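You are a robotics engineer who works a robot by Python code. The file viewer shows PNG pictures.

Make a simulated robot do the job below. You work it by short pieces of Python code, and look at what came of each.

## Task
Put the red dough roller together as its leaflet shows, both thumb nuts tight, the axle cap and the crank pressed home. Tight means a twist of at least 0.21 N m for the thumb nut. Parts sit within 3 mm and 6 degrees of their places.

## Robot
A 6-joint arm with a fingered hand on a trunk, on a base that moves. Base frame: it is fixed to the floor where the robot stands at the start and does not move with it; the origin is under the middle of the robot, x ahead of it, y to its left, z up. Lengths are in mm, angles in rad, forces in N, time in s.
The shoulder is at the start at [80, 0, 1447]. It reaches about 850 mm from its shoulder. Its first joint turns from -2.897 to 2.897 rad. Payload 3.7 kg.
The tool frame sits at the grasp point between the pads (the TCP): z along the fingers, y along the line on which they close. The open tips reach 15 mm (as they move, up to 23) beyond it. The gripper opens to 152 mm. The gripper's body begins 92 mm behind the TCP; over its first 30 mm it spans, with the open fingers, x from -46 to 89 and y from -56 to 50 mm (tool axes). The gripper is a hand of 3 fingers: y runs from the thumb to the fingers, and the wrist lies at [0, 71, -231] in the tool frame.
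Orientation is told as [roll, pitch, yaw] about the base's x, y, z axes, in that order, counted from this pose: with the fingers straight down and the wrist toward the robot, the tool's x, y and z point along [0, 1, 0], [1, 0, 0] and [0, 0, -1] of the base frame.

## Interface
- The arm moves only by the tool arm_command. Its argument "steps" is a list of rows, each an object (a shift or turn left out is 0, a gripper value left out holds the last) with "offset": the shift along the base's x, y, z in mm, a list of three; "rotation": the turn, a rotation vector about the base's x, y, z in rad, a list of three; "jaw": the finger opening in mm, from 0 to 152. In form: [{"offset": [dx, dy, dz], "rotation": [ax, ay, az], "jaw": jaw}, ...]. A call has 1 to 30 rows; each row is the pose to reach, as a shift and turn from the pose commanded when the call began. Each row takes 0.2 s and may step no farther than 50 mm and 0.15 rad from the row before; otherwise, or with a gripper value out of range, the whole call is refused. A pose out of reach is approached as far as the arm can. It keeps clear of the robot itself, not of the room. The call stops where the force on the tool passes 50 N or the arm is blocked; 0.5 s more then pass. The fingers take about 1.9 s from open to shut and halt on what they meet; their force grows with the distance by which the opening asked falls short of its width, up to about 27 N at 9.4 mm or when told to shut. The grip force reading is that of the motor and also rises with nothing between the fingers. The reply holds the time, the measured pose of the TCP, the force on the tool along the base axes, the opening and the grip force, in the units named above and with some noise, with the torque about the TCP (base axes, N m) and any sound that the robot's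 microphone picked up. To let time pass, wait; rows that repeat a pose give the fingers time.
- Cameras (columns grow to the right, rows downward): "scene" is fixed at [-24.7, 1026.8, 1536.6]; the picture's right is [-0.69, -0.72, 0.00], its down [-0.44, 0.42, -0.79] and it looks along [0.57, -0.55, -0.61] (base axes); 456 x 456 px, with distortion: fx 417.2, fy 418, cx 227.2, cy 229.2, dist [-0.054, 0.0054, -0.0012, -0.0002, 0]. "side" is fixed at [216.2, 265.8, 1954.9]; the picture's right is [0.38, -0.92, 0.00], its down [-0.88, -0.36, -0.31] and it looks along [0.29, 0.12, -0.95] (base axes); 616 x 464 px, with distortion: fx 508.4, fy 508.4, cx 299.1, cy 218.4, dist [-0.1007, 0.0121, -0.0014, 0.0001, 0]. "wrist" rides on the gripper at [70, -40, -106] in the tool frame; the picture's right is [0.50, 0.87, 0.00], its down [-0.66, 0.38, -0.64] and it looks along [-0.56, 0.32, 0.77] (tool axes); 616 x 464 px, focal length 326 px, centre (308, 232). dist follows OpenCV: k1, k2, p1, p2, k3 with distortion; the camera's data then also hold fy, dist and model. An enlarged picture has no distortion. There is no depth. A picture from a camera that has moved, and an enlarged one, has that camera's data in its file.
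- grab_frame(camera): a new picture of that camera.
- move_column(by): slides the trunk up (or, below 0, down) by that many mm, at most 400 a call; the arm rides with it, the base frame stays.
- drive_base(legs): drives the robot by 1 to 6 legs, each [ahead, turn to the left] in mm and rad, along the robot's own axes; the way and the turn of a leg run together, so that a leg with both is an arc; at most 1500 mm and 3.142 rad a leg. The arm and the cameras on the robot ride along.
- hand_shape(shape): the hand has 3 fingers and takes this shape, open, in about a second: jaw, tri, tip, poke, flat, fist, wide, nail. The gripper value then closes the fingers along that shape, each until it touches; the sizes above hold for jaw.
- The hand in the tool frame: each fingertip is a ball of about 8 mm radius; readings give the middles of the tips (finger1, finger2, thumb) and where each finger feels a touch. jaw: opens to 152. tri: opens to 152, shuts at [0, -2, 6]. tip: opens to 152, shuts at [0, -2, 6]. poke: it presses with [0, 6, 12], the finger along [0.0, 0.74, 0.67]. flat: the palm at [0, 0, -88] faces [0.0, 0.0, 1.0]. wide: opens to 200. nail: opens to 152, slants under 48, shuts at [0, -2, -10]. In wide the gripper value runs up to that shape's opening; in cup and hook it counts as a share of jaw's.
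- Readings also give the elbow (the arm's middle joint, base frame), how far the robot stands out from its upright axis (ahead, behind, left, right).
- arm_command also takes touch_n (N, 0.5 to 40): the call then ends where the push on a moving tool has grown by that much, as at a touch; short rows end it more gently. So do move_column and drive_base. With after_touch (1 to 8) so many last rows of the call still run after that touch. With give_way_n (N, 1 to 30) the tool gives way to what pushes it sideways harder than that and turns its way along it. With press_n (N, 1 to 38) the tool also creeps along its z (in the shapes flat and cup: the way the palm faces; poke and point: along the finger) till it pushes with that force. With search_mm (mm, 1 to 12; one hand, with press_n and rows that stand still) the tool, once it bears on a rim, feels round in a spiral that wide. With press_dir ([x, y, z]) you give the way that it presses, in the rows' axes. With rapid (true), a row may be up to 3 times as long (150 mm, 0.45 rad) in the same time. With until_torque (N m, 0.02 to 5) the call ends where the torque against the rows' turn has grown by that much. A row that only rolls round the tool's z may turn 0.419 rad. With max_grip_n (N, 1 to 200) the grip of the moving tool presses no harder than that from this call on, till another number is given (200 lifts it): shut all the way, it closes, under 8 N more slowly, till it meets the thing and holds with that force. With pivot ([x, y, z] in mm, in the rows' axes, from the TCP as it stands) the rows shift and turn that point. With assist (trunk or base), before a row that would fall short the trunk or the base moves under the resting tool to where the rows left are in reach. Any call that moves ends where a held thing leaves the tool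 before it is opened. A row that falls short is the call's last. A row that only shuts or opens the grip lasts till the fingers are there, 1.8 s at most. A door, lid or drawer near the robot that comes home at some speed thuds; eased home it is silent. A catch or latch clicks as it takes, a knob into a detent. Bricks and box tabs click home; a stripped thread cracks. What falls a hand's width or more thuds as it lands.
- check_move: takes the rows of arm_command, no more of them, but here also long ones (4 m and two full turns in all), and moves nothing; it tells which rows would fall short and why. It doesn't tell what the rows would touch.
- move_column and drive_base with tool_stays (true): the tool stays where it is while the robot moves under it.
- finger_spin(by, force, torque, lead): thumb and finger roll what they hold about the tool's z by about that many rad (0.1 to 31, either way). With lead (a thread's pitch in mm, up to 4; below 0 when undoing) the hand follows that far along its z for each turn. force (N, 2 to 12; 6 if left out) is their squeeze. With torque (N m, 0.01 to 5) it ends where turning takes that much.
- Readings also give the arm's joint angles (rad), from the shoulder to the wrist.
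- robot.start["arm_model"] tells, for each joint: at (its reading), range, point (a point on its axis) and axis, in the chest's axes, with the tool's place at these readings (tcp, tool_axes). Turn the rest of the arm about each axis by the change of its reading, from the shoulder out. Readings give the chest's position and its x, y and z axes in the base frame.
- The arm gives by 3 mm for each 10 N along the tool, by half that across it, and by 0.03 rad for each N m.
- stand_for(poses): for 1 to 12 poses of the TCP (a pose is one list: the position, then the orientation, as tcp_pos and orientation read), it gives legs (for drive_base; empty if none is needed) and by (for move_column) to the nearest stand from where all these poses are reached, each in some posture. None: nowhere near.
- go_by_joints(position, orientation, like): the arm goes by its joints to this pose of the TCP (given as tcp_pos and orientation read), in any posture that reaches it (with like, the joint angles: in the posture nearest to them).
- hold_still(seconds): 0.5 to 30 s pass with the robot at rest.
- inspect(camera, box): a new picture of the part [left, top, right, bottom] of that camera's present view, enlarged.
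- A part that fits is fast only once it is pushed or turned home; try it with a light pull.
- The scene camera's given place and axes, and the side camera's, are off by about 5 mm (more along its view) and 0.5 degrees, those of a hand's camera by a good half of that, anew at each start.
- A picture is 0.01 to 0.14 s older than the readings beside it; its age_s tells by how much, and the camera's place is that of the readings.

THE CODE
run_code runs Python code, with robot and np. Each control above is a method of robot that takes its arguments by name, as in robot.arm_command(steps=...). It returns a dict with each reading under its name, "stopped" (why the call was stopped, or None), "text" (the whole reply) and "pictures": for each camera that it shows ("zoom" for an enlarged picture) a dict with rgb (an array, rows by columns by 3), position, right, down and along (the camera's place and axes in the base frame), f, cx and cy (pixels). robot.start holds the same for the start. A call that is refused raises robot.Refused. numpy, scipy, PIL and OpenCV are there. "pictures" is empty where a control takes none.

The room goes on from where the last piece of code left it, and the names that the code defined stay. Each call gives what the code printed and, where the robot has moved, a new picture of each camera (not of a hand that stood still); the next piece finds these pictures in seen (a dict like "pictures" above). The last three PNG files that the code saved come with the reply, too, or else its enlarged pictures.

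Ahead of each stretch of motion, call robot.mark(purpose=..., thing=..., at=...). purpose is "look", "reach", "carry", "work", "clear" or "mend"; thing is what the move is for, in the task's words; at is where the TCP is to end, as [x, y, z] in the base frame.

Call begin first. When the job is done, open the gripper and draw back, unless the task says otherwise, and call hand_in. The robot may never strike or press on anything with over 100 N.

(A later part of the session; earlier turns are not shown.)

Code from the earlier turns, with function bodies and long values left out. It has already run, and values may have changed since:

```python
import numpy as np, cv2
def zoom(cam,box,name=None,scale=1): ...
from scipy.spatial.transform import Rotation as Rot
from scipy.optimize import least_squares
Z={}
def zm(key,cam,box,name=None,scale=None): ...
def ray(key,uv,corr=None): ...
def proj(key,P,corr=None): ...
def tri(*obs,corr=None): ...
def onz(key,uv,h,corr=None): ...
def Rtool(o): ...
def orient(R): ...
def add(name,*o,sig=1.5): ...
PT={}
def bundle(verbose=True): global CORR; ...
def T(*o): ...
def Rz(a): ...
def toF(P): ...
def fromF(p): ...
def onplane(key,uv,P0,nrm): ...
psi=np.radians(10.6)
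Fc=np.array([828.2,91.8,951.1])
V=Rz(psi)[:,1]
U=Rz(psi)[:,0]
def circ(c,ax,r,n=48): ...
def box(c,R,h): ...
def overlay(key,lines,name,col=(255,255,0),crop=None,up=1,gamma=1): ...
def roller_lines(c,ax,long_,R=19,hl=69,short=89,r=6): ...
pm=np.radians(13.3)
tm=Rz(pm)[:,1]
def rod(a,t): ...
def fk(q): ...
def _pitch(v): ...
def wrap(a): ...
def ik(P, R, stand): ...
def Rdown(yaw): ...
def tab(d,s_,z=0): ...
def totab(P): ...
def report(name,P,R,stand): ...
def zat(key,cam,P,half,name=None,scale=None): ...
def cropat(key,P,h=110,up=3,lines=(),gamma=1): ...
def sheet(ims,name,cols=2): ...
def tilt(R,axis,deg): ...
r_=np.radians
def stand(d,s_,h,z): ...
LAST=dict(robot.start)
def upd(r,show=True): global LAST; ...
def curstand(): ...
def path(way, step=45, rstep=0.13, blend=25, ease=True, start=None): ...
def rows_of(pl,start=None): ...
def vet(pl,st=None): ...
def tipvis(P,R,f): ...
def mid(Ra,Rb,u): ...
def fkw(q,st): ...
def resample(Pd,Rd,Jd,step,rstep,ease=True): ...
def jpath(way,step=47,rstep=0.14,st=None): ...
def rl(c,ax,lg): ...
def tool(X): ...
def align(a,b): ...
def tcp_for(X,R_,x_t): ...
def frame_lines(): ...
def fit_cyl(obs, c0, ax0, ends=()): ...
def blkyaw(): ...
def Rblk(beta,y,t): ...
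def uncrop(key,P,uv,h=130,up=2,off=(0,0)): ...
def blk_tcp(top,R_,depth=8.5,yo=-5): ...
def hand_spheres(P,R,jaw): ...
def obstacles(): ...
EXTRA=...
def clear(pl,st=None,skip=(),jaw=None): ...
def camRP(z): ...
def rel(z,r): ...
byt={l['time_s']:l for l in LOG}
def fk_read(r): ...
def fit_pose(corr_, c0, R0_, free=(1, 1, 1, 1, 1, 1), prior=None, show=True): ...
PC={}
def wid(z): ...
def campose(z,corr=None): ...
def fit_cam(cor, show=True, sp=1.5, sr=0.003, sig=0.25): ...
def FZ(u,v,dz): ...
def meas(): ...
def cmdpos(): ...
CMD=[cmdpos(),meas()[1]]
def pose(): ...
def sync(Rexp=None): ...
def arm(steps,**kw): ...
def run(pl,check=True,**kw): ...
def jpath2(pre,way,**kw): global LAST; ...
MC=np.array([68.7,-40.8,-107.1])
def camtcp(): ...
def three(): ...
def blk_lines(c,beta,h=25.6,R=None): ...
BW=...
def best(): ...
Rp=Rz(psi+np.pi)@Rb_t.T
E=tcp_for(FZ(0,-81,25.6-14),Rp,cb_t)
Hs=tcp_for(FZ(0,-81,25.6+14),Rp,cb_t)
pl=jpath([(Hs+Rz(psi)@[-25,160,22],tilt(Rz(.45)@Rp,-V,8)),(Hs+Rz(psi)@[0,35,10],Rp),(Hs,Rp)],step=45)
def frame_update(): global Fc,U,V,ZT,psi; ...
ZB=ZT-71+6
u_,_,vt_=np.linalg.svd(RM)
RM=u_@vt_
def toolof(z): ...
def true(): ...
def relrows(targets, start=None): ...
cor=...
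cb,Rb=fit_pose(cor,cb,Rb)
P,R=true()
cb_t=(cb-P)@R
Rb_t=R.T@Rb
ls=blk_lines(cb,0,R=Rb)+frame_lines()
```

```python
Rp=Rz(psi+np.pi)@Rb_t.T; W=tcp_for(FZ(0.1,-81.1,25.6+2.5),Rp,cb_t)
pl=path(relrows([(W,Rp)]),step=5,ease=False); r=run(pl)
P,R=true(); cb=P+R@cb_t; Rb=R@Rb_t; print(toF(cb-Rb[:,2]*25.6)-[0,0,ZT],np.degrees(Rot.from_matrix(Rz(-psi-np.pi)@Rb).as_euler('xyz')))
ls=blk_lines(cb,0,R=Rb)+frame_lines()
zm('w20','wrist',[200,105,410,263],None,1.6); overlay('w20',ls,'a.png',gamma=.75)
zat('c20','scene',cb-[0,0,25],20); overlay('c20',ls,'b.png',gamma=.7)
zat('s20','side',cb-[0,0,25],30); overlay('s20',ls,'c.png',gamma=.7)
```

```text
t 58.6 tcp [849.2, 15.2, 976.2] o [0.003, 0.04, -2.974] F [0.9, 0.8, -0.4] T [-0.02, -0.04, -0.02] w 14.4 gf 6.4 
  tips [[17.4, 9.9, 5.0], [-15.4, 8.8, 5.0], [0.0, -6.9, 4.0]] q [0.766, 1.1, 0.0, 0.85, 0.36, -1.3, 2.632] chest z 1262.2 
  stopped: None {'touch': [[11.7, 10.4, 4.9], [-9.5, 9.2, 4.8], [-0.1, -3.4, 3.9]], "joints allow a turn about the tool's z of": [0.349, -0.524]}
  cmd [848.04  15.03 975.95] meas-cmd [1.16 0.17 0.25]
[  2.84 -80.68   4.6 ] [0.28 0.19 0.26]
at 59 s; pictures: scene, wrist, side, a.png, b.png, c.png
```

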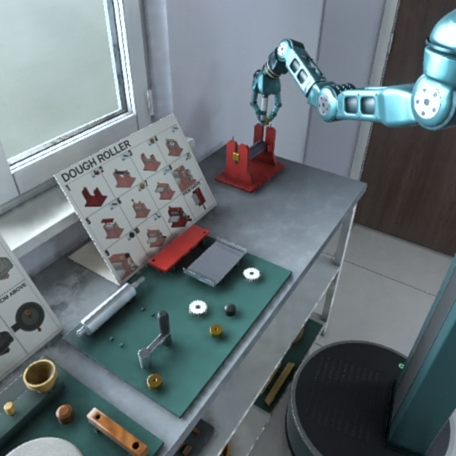

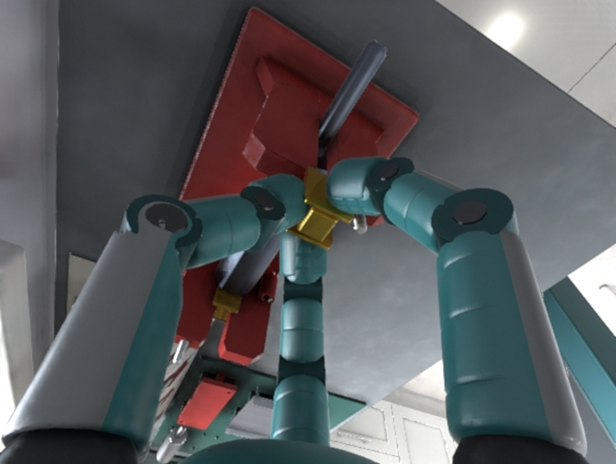

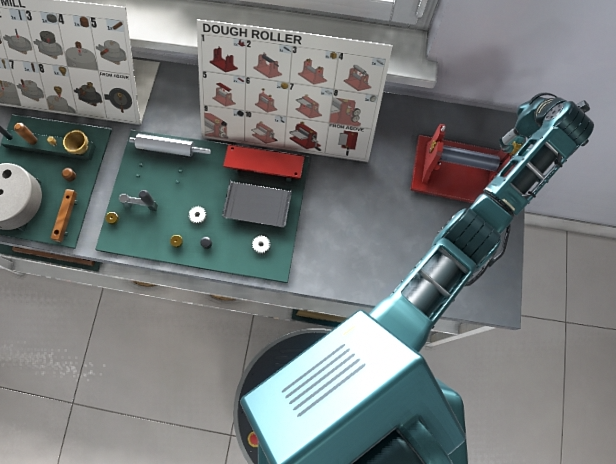

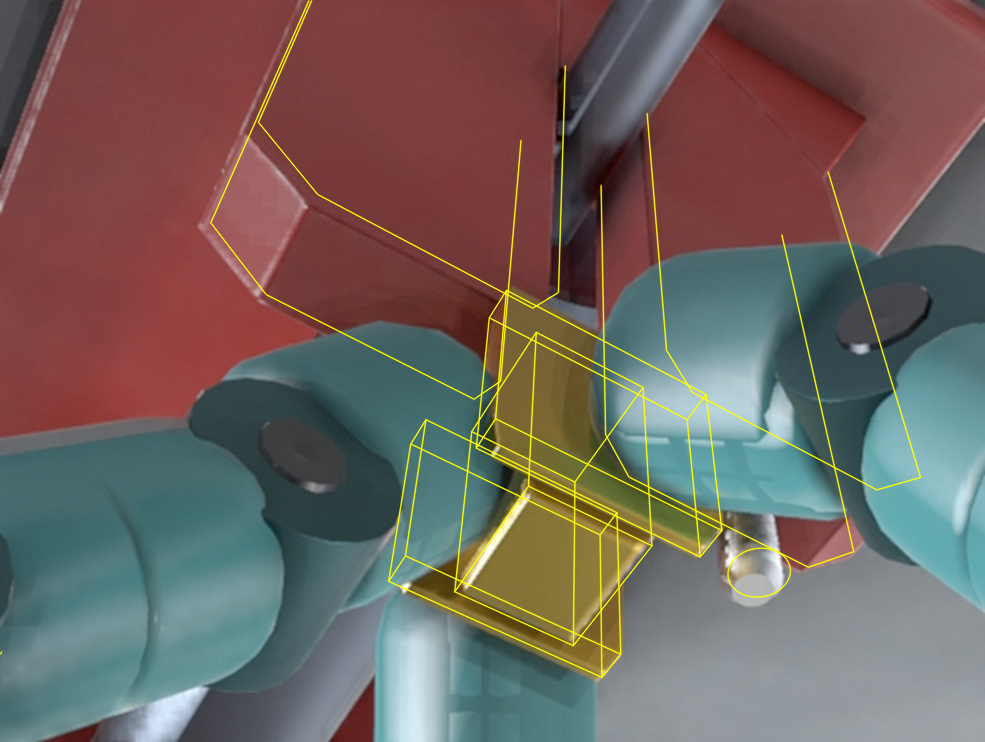

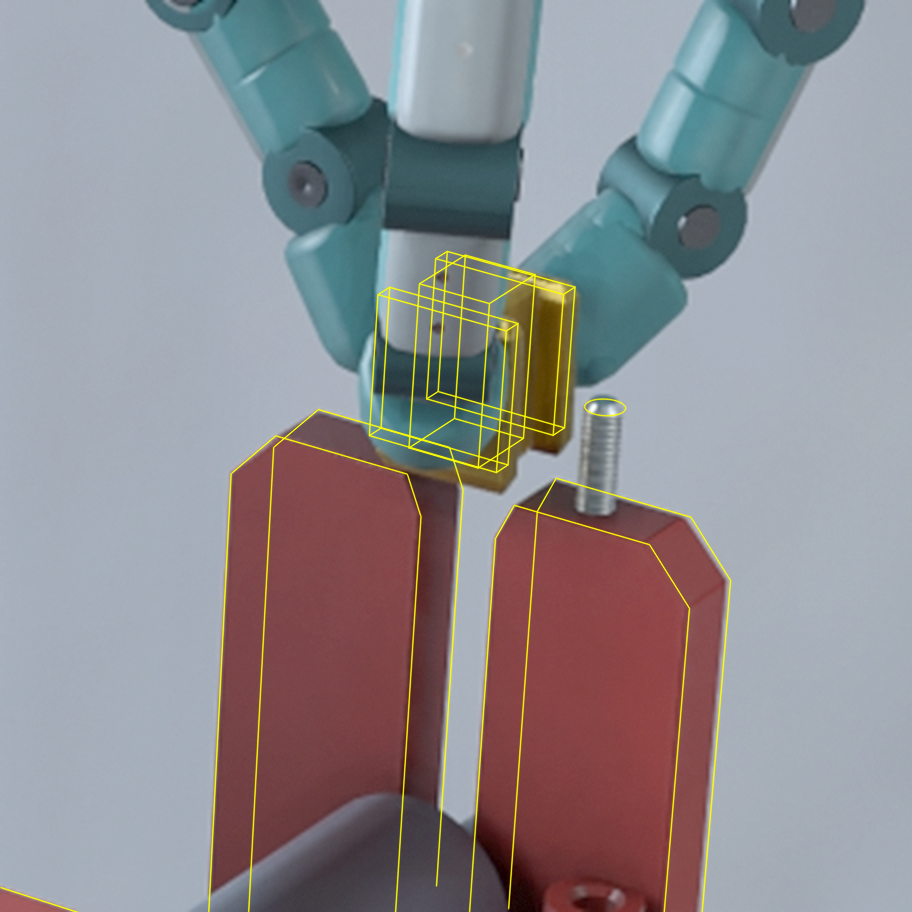

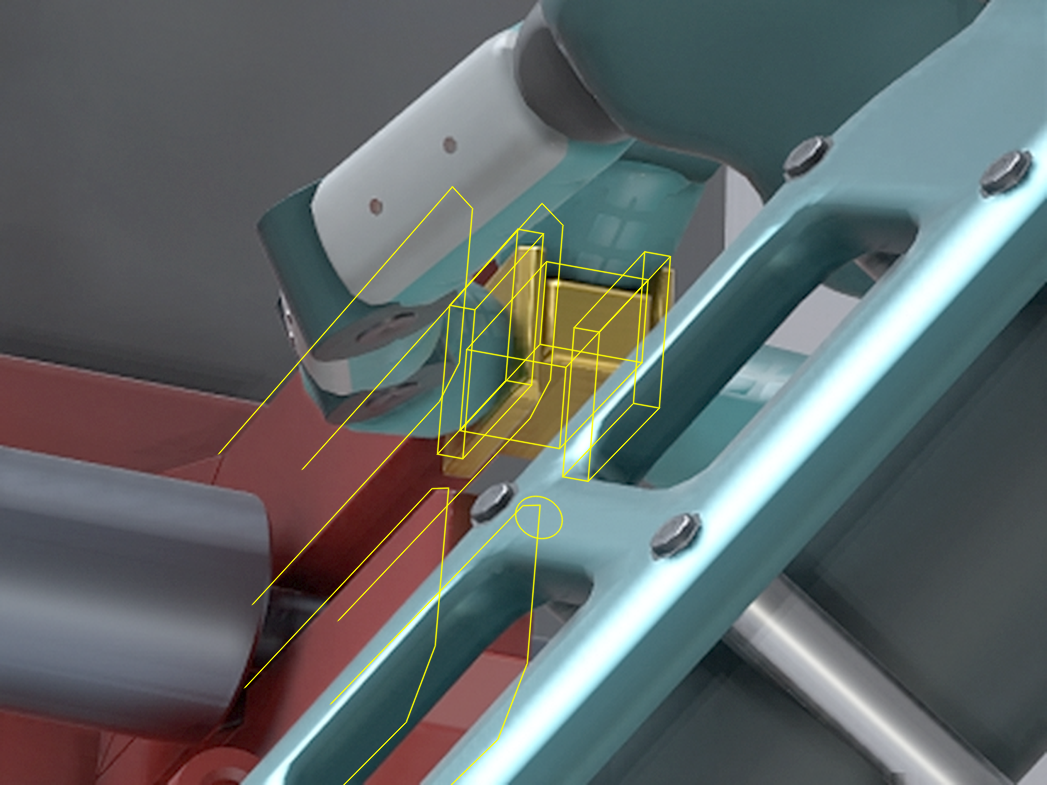

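```python
r=arm([{'offset':(-U*0.4+[0,0,-z_]).tolist()} for z_ in (2.5,5,7.5,10,12,14,15.5)],touch_n=3)
zat('c21','scene',FZ(0,-81,0),20); overlay('c21',frame_lines(),'a.png',gamma=.7)
zm('w21','wrist',[200,105,410,263],'b.png',1.6)
```

```text
t 60.4 tcp [848.3, 14.9, 963.3] o [0.003, 0.042, -2.973] F [-0.9, 0.4, 1.9] T [0.01, 0.0, -0.04] w 14.5 gf 7.2 
  tips [[17.4, 9.9, 5.0], [-15.4, 8.8, 5.0], [0.7, -5.6, 4.2]] q [0.768, 1.082, 0.0, 0.838, 0.363, -1.272, 2.62] chest z 1262.3 
  stopped: None {'touch': [[10.5, 10.2, 4.8], [-8.4, 8.9, 5.4], [-0.1, -4.7, 6.9]], "joints allow a turn about the tool's z of": [0.349, -0.524]}
  cmd [847.69  15.2  960.58] meas-cmd [ 0.61 -0.3   2.72]
at 60 s; pictures: scene, wrist, side, a.png, b.png
```

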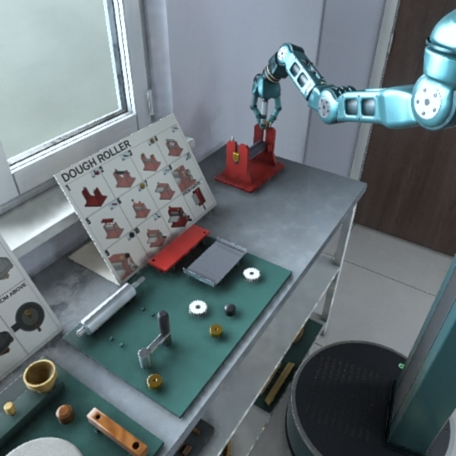

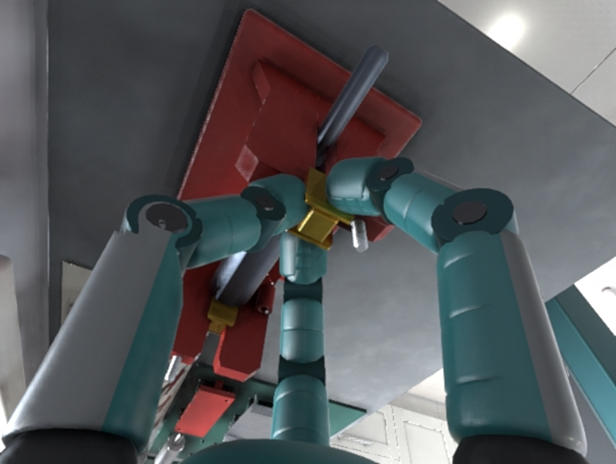

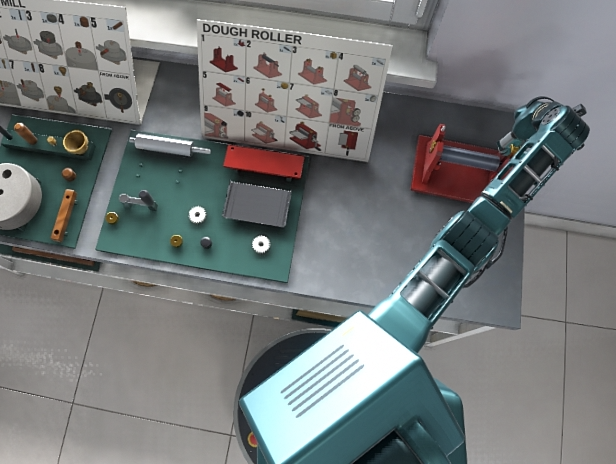

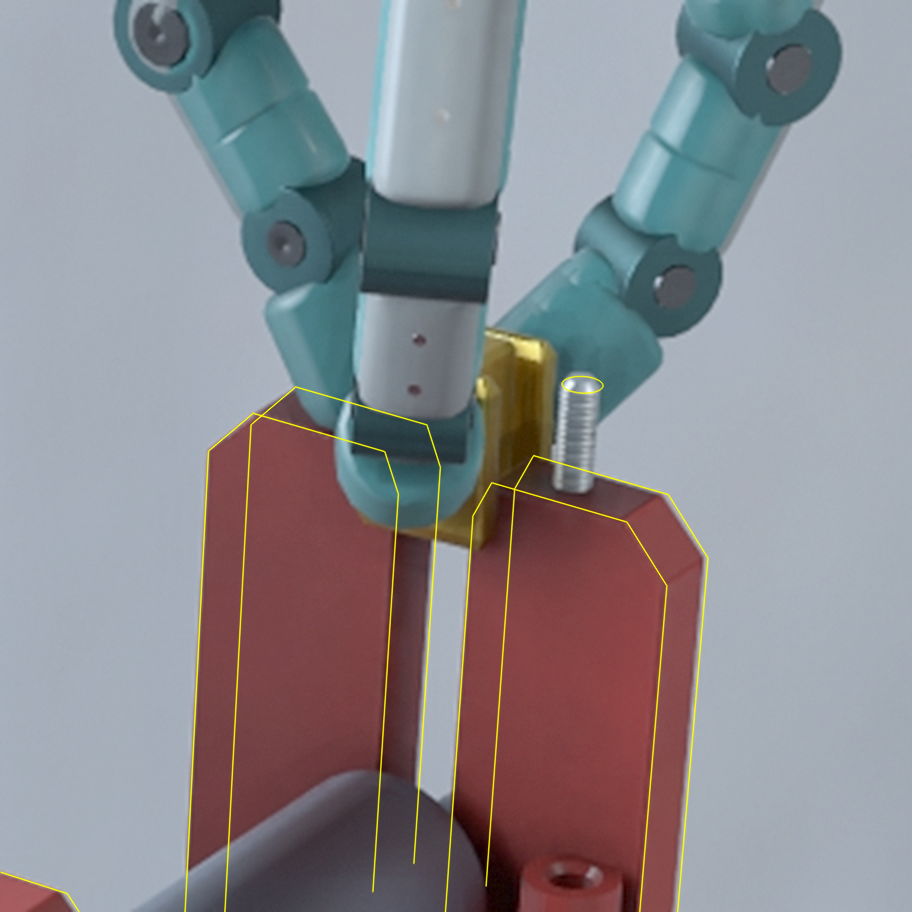

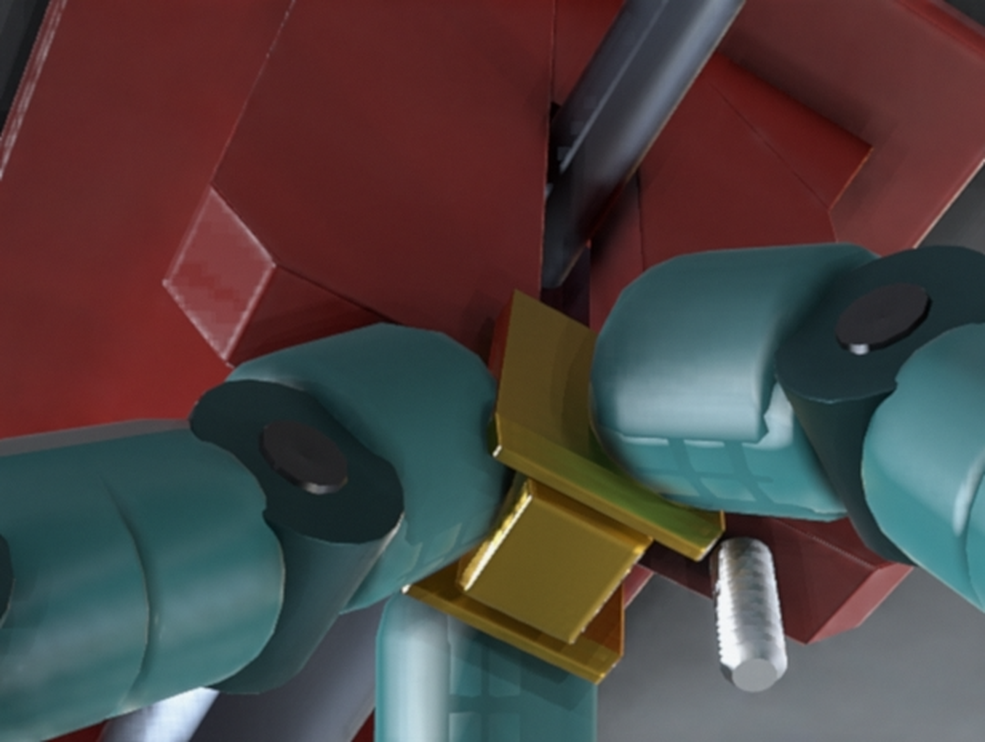

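```python
ltL=tri(('sR',(192,207)),('cR',(65,637)))[0]; ltR=tri(('sR',(951,320)),('cR',(610,170)))[0]
dkL=tri(('sR',(120,447)),('cR',(259,763)))[0]; dkR=tri(('sR',(986,580)),('cR',(848,215)))[0]
lt=ltL-tm*90.2; lt[2]=(dkL[2]+dkR[2])/2; print(lt)
EXTRA['light']=(lt,Rz(pm),[16,69,17])
Rg=tilt(Rdown(pm+r_(-120)),-tm,14); f2t=np.array([-.866,.5,0])
G=lt-tm*1.5-Rg@(f2t*10+[0,0,4.5]); Hh=G+[0,0,113]
report('hover',Hh,Rg,curstand()); st2=curstand()[:3]+(curstand()[3]-113,); report('grasp',G,Rg,st2)
P,R=pose()
robot.mark(purpose='clear',thing='brass block',at=(P+[0,0,30]).round().tolist())
r=arm([{'offset':[0,0,1],'jaw':36},{'offset':[0,0,4],'jaw':38},{'offset':[0,0,18]},{'offset':[0,0,36]}])
zat('c22','scene',FZ(0,-81,-25),24); overlay('c22',frame_lines()+blk_lines(fromF([0,-81,ZB+6+25.6]),psi),'a.png',gamma=.7)
zm('w22','wrist',[200,35,440,216],None,1.6); overlay('w22',frame_lines()+blk_lines(fromF([0,-81,ZB+6+25.6]),psi),'b.png',gamma=.7)
```

```text
[601.31 780.85 831.01]
hover D=589 ('q', array([-0.61,  1.09,  0.73,  0.05, -0.98,  2.79]), 'm 0.21', 'el', array([  31.,  373., 1135.])) flip m -0.23
grasp D=589 ('q', array([-0.61,  1.09,  0.73,  0.05, -0.98,  2.79]), 'm 0.21', 'el', array([  31.,  373., 1022.])) flip m -0.23
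t 61.5 tcp [847.5, 15.1, 997.7] o [0.003, 0.042, -2.973] F [-0.3, 0.1, 0.4] T [0.03, -0.01, 0.02] w 38.3 gf 0.1 
  tips [[24.3, 14.9, 5.9], [-23.5, 13.8, 5.5], [0.0, -27.7, 6.7]] q [0.768, 1.122, 0.0, 0.887, 0.354, -1.354, 2.651] chest z 1262.2 
  stopped: None {"joints allow a turn about the tool's z of": [0.349, -0.524]}
  cmd [848.03  15.29 996.51] meas-cmd [-0.53 -0.19  1.19]
at 62 s; pictures: scene, wrist, side, a.png, b.png
```

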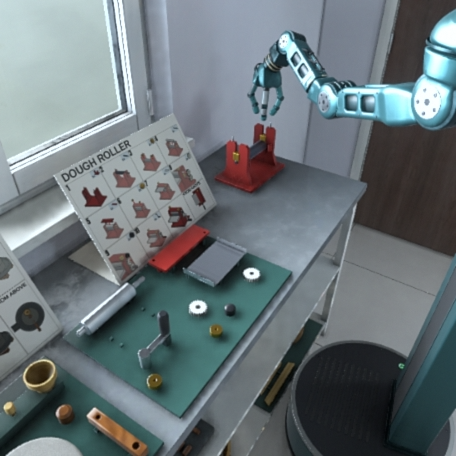

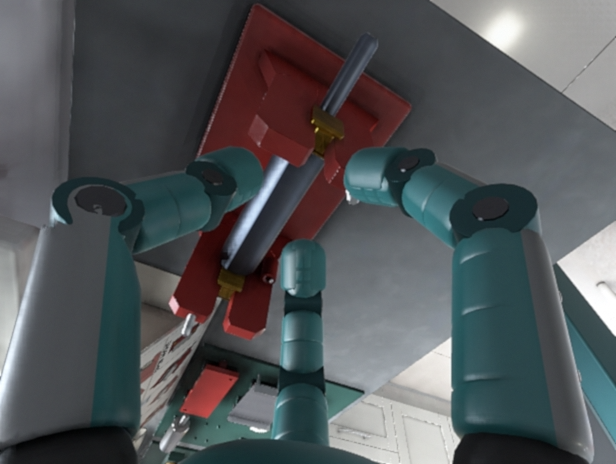

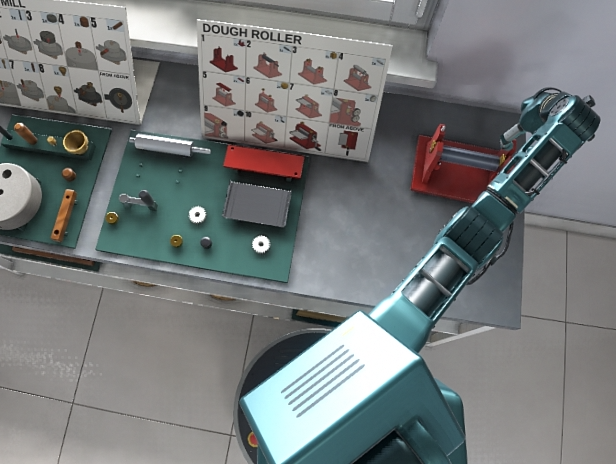

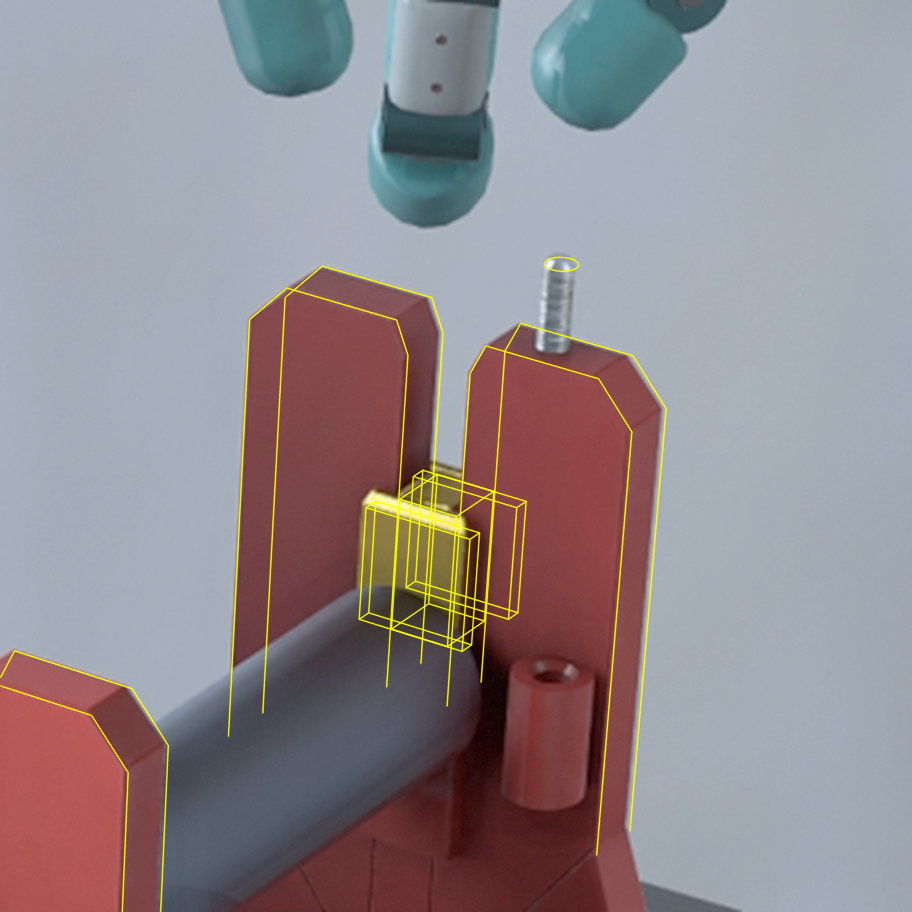

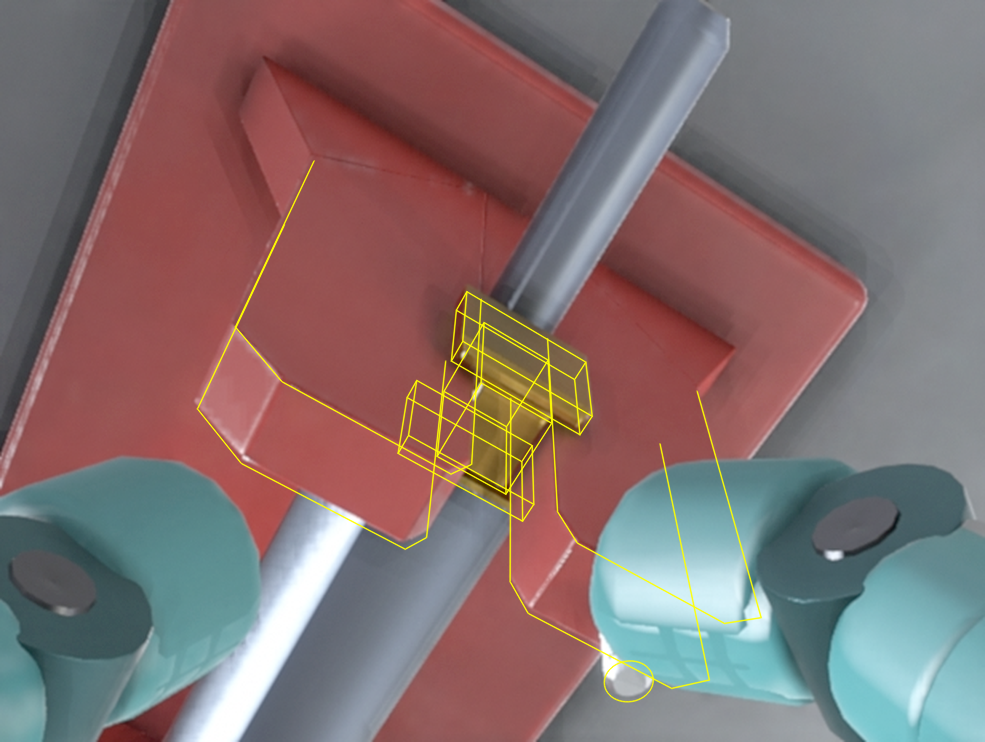

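```python
pl=jpath([(tab(300,60,1005),tilt(Rdown(r_(-140)),-tm,10),50),(Hh,Rg,71)])
vet(pl); clear(pl); print(np.array([totab(p) for p,_,_ in pl]).round().T)
robot.mark(purpose='reach',thing='light roller',at=G.round().tolist())
r=run(pl); three()
zm('w23','wrist',[100,20,560,366],None,2); overlay('w23',rl(lt,tm,116)+[[PT[n]] for n in ['nut1','nut2','hub','handle','gear1']],'a.png',gamma=.7)
```

```text
rows 19 Dmax 589 joint margin 0.19 max dq 0.26 lowest elbow [  37.   78. 1018.]
clear {'studR': (17, 0, 9)}
[[ 360.  349.  334.  317.  303.  300.  308.  317.  326.  334.  342.  348.  351.  352.  350.  344.  333.  317.  306.]
 [-158. -113.  -70.  -27.   16.   62.  107.  152.  197.  242.  287.  332.  378.  423.  468.  513.  557.  600.  620.]
 [ 999. 1003. 1005. 1006. 1005. 1005. 1004. 1003. 1001.  998.  994.  990.  985.  980.  974.  967.  960.  954.  951.]]
t 66.4 tcp [611.4, 780.9, 947.7] o [0.213, 0.122, -1.849] F [-0.2, 0.2, -0.3] T [-0.01, -0.01, 0.0] w 68.6 gf 0.0 
  tips [[37.4, 20.5, 6.6], [-37.8, 21.3, 6.1], [0.3, -42.8, 6.1]] q [-0.613, 1.087, 0.0, 0.726, 0.054, -0.969, 2.789] chest z 1262.2 
  stopped: None {"joints allow a turn about the tool's z of": [0.175, -0.524]}
  cmd [609.73 781.05 950.71] meas-cmd [ 1.67 -0.15 -3.01]
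  cmd [609.73 781.05 950.71] meas-cmd [ 1.67 -0.15 -3.01] cam-cmd [-0.11 -0.07 -1.67] fk-cmd [ 1.32  1.04 -2.26]
at 66 s; pictures: scene, wrist, side, a.png
```

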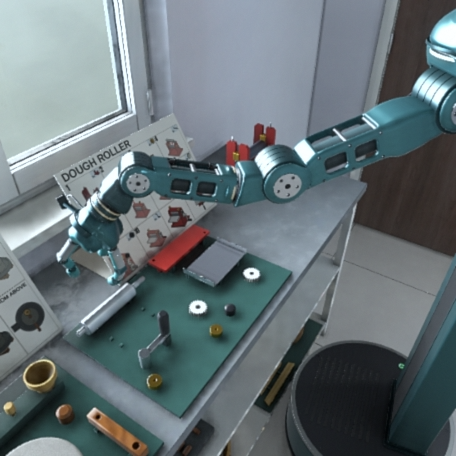

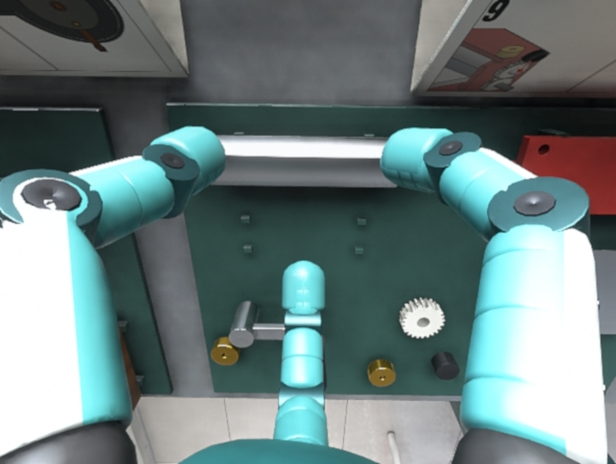

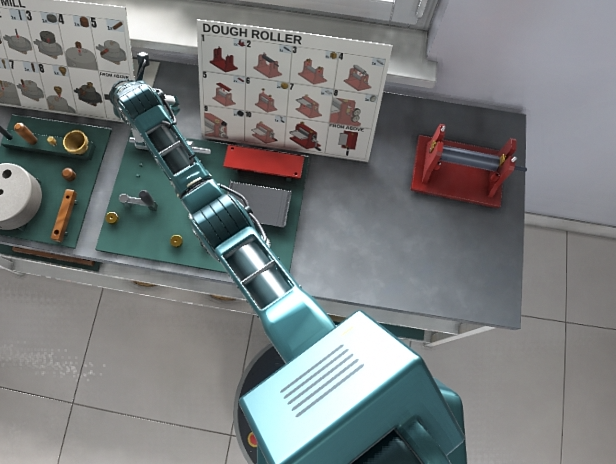

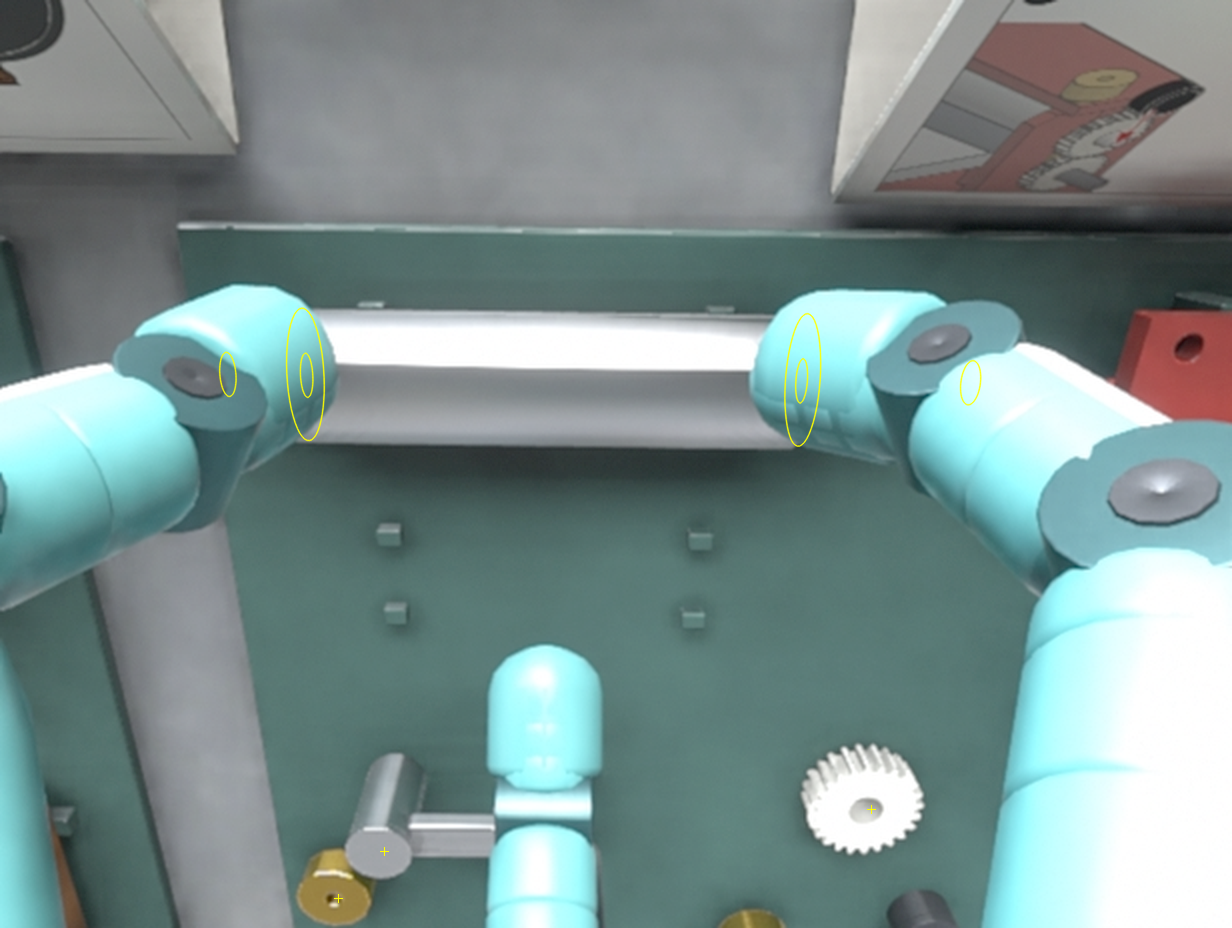

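```python
r=upd(robot.move_column(by=-109.5)); sync(CMD[1]); three(); print(best()[0]-G)
if not LAST.get('touch') or all(t is None for t in LAST['touch']):
    r=arm([{'jaw':0}]*4,max_grip_n=16)
zm('w24','wrist',[100,60,516,373],None,2); overlay('w24',rl(lt,tm,116),'a.png',gamma=.7)
```

```text
t 68.4 tcp [610.3, 780.8, 840.8] o [0.213, 0.126, -1.849] F [-0.2, 0.2, 0.2] T [-0.03, -0.03, 0.03] w 68.6 gf 0.1 
  tips [[37.4, 20.5, 6.6], [-37.8, 21.3, 6.1], [0.3, -42.8, 6.1]] q [-0.613, 1.086, 0.0, 0.723, 0.054, -0.963, 2.789] chest z 1155.5 
  stopped: None {}
  cmd [610.26 780.96 839.44] meas-cmd [ 0.04 -0.16  1.36] cam-cmd [0.71 0.75 1.47] fk-cmd [0.52 1.23 1.46]
[0.64 0.19 3.07]
t 70.5 tcp [614.0, 781.3, 841.6] o [0.218, 0.132, -1.851] F [6.8, 2.8, 3.0] T [0.04, -0.11, -0.04] w 24.9 gf 0.1 
  tips [[16.0, 10.0, 8.7], [-32.8, 19.1, 6.2], [-0.7, -19.7, 7.7]] q [-0.611, 1.087, 0.0, 0.724, 0.051, -0.958, 2.787] chest z 1155.5 
  stopped: None {'mean force': [1.68, 0.89, 1.02], 'touch': [[12.1, 12.9, 9.2], [-26.9, 16.1, 6.7], [-5.3, -16.6, 8.5]], "joints allow a turn about the tool's z of": [0.175, -0.524]}
  cmd [610.52 780.64 839.49] meas-cmd [3.48 0.66 2.11]
at 70 s; pictures: scene, wrist, side, a.png
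```

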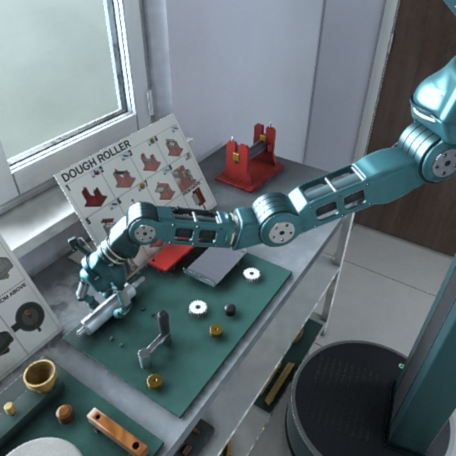

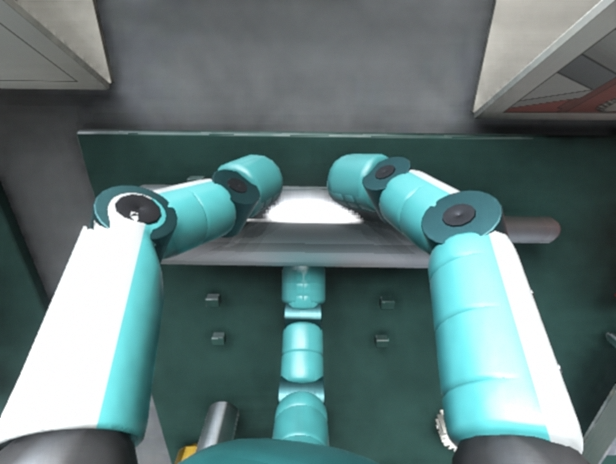

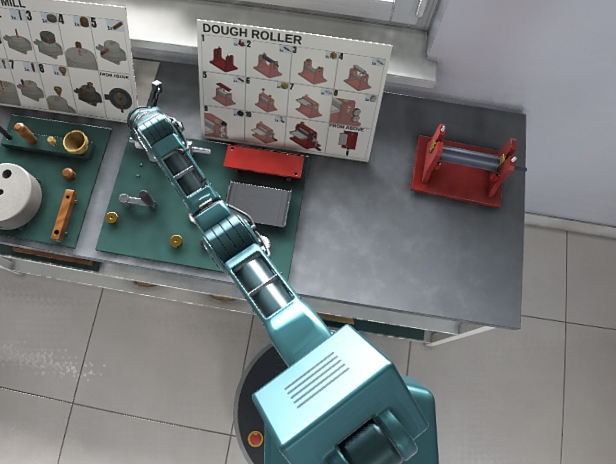

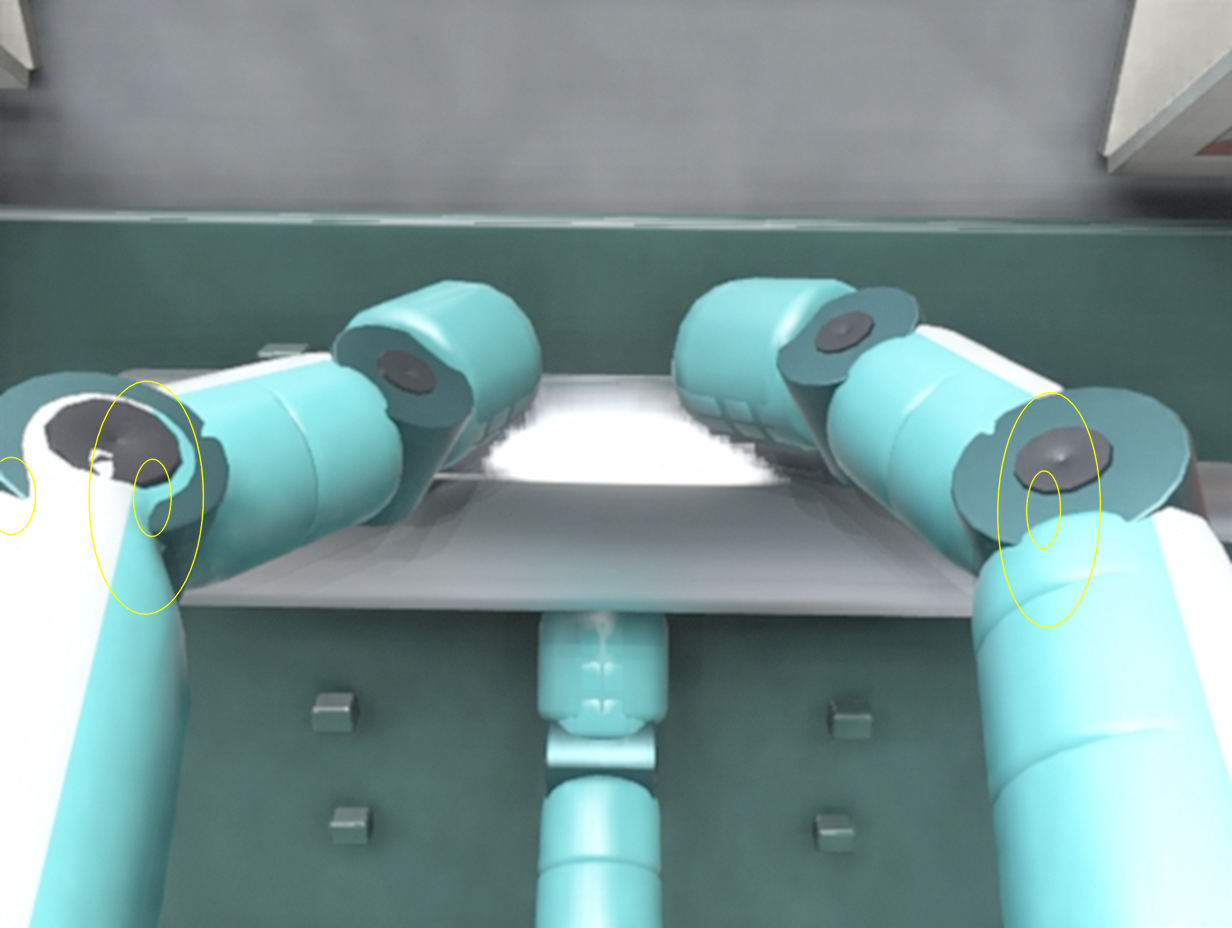

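```python
r=arm([{'jaw':0}]*2)
```

```text
t 71.4 tcp [616.5, 782.4, 844.0] o [0.222, 0.136, -1.852] F [8.3, 3.5, 5.2] T [0.06, -0.12, 0.02] w 15.9 gf 16.3 
  tips [[10.7, 6.0, 7.1], [-35.6, 20.1, 6.1], [-0.5, -11.5, 6.0]] q [-0.609, 1.089, 0.0, 0.724, 0.051, -0.956, 2.784] chest z 1155.5 
  stopped: None {'mean force': [7.72, 3.35, 4.77], 'touch': [[5.1, 7.6, 9.8], [-30.9, 18.0, 7.2], [-4.6, -8.6, 9.9]], "joints allow a turn about the tool's z of": [0.175, -0.524]}
  cmd [609.95 781.14 839.36] meas-cmd [6.55 1.26 4.64]
at 71 s; pictures: scene, wrist, side
```

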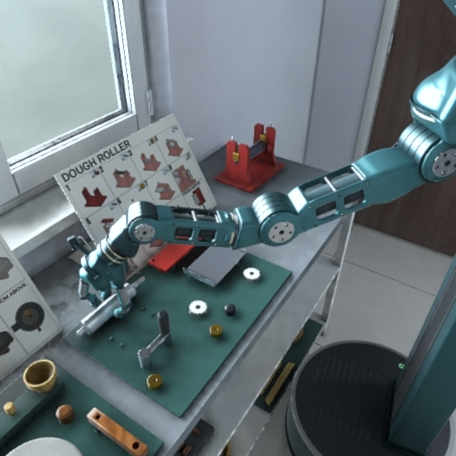

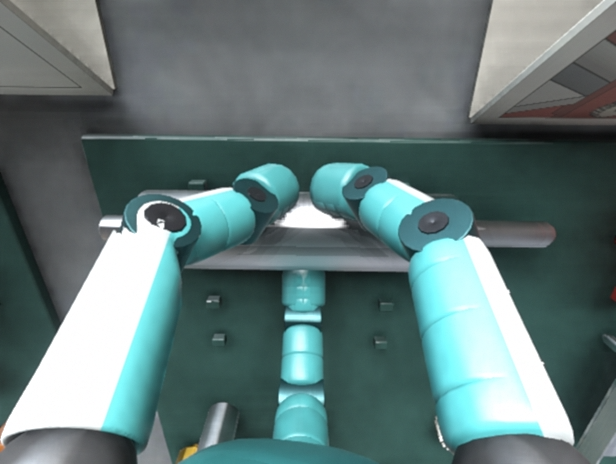

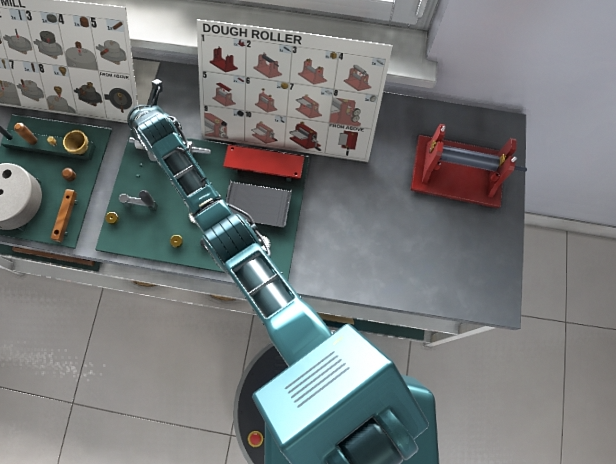

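```python
robot.mark(purpose='carry',thing='light roller',at=[836,95,935])
r=arm([{'offset':[4,1,4]},{'offset':[6,1.5,10]},{'offset':[6,1.5,18]},{'offset':[6,1.5,26]}])
P,R=best(); c=lt+[0,0,21]
zat('c25','scene',c-tm*10,50); overlay('c25',rl(c,tm,116),'a.png',gamma=.7)
zm('w25','wrist',[60,60,580,450],None,2);overlay('w25',rl(c,tm,116),'b.png',gamma=.7)
zat('s25','side',c-tm*10,60); overlay('s25',rl(c,tm,116),'c.png',gamma=.7)
```

```text
t 73.2 tcp [616.9, 782.5, 865.6] o [0.213, 0.123, -1.849] F [-0.1, 0.3, -3.9] T [0.03, -0.07, -0.03] w 17.3 gf 16.1 
  tips [[6.6, 4.5, 4.9], [-36.9, 21.5, 6.2], [0.7, -5.8, 5.1]] q [-0.606, 1.127, 0.0, 0.728, 0.058, -1.011, 2.784] chest z 1155.2 
  stopped: None {'touch': [None, [-32.2, 17.8, 8.2], None], "joints allow a turn about the tool's z of": [0.175, -0.524]}
  cmd [616.1  782.96 865.6 ] meas-cmd [ 0.8  -0.46 -0.  ]
at 73 s; pictures: scene, wrist, side, a.png, b.png, c.png
```

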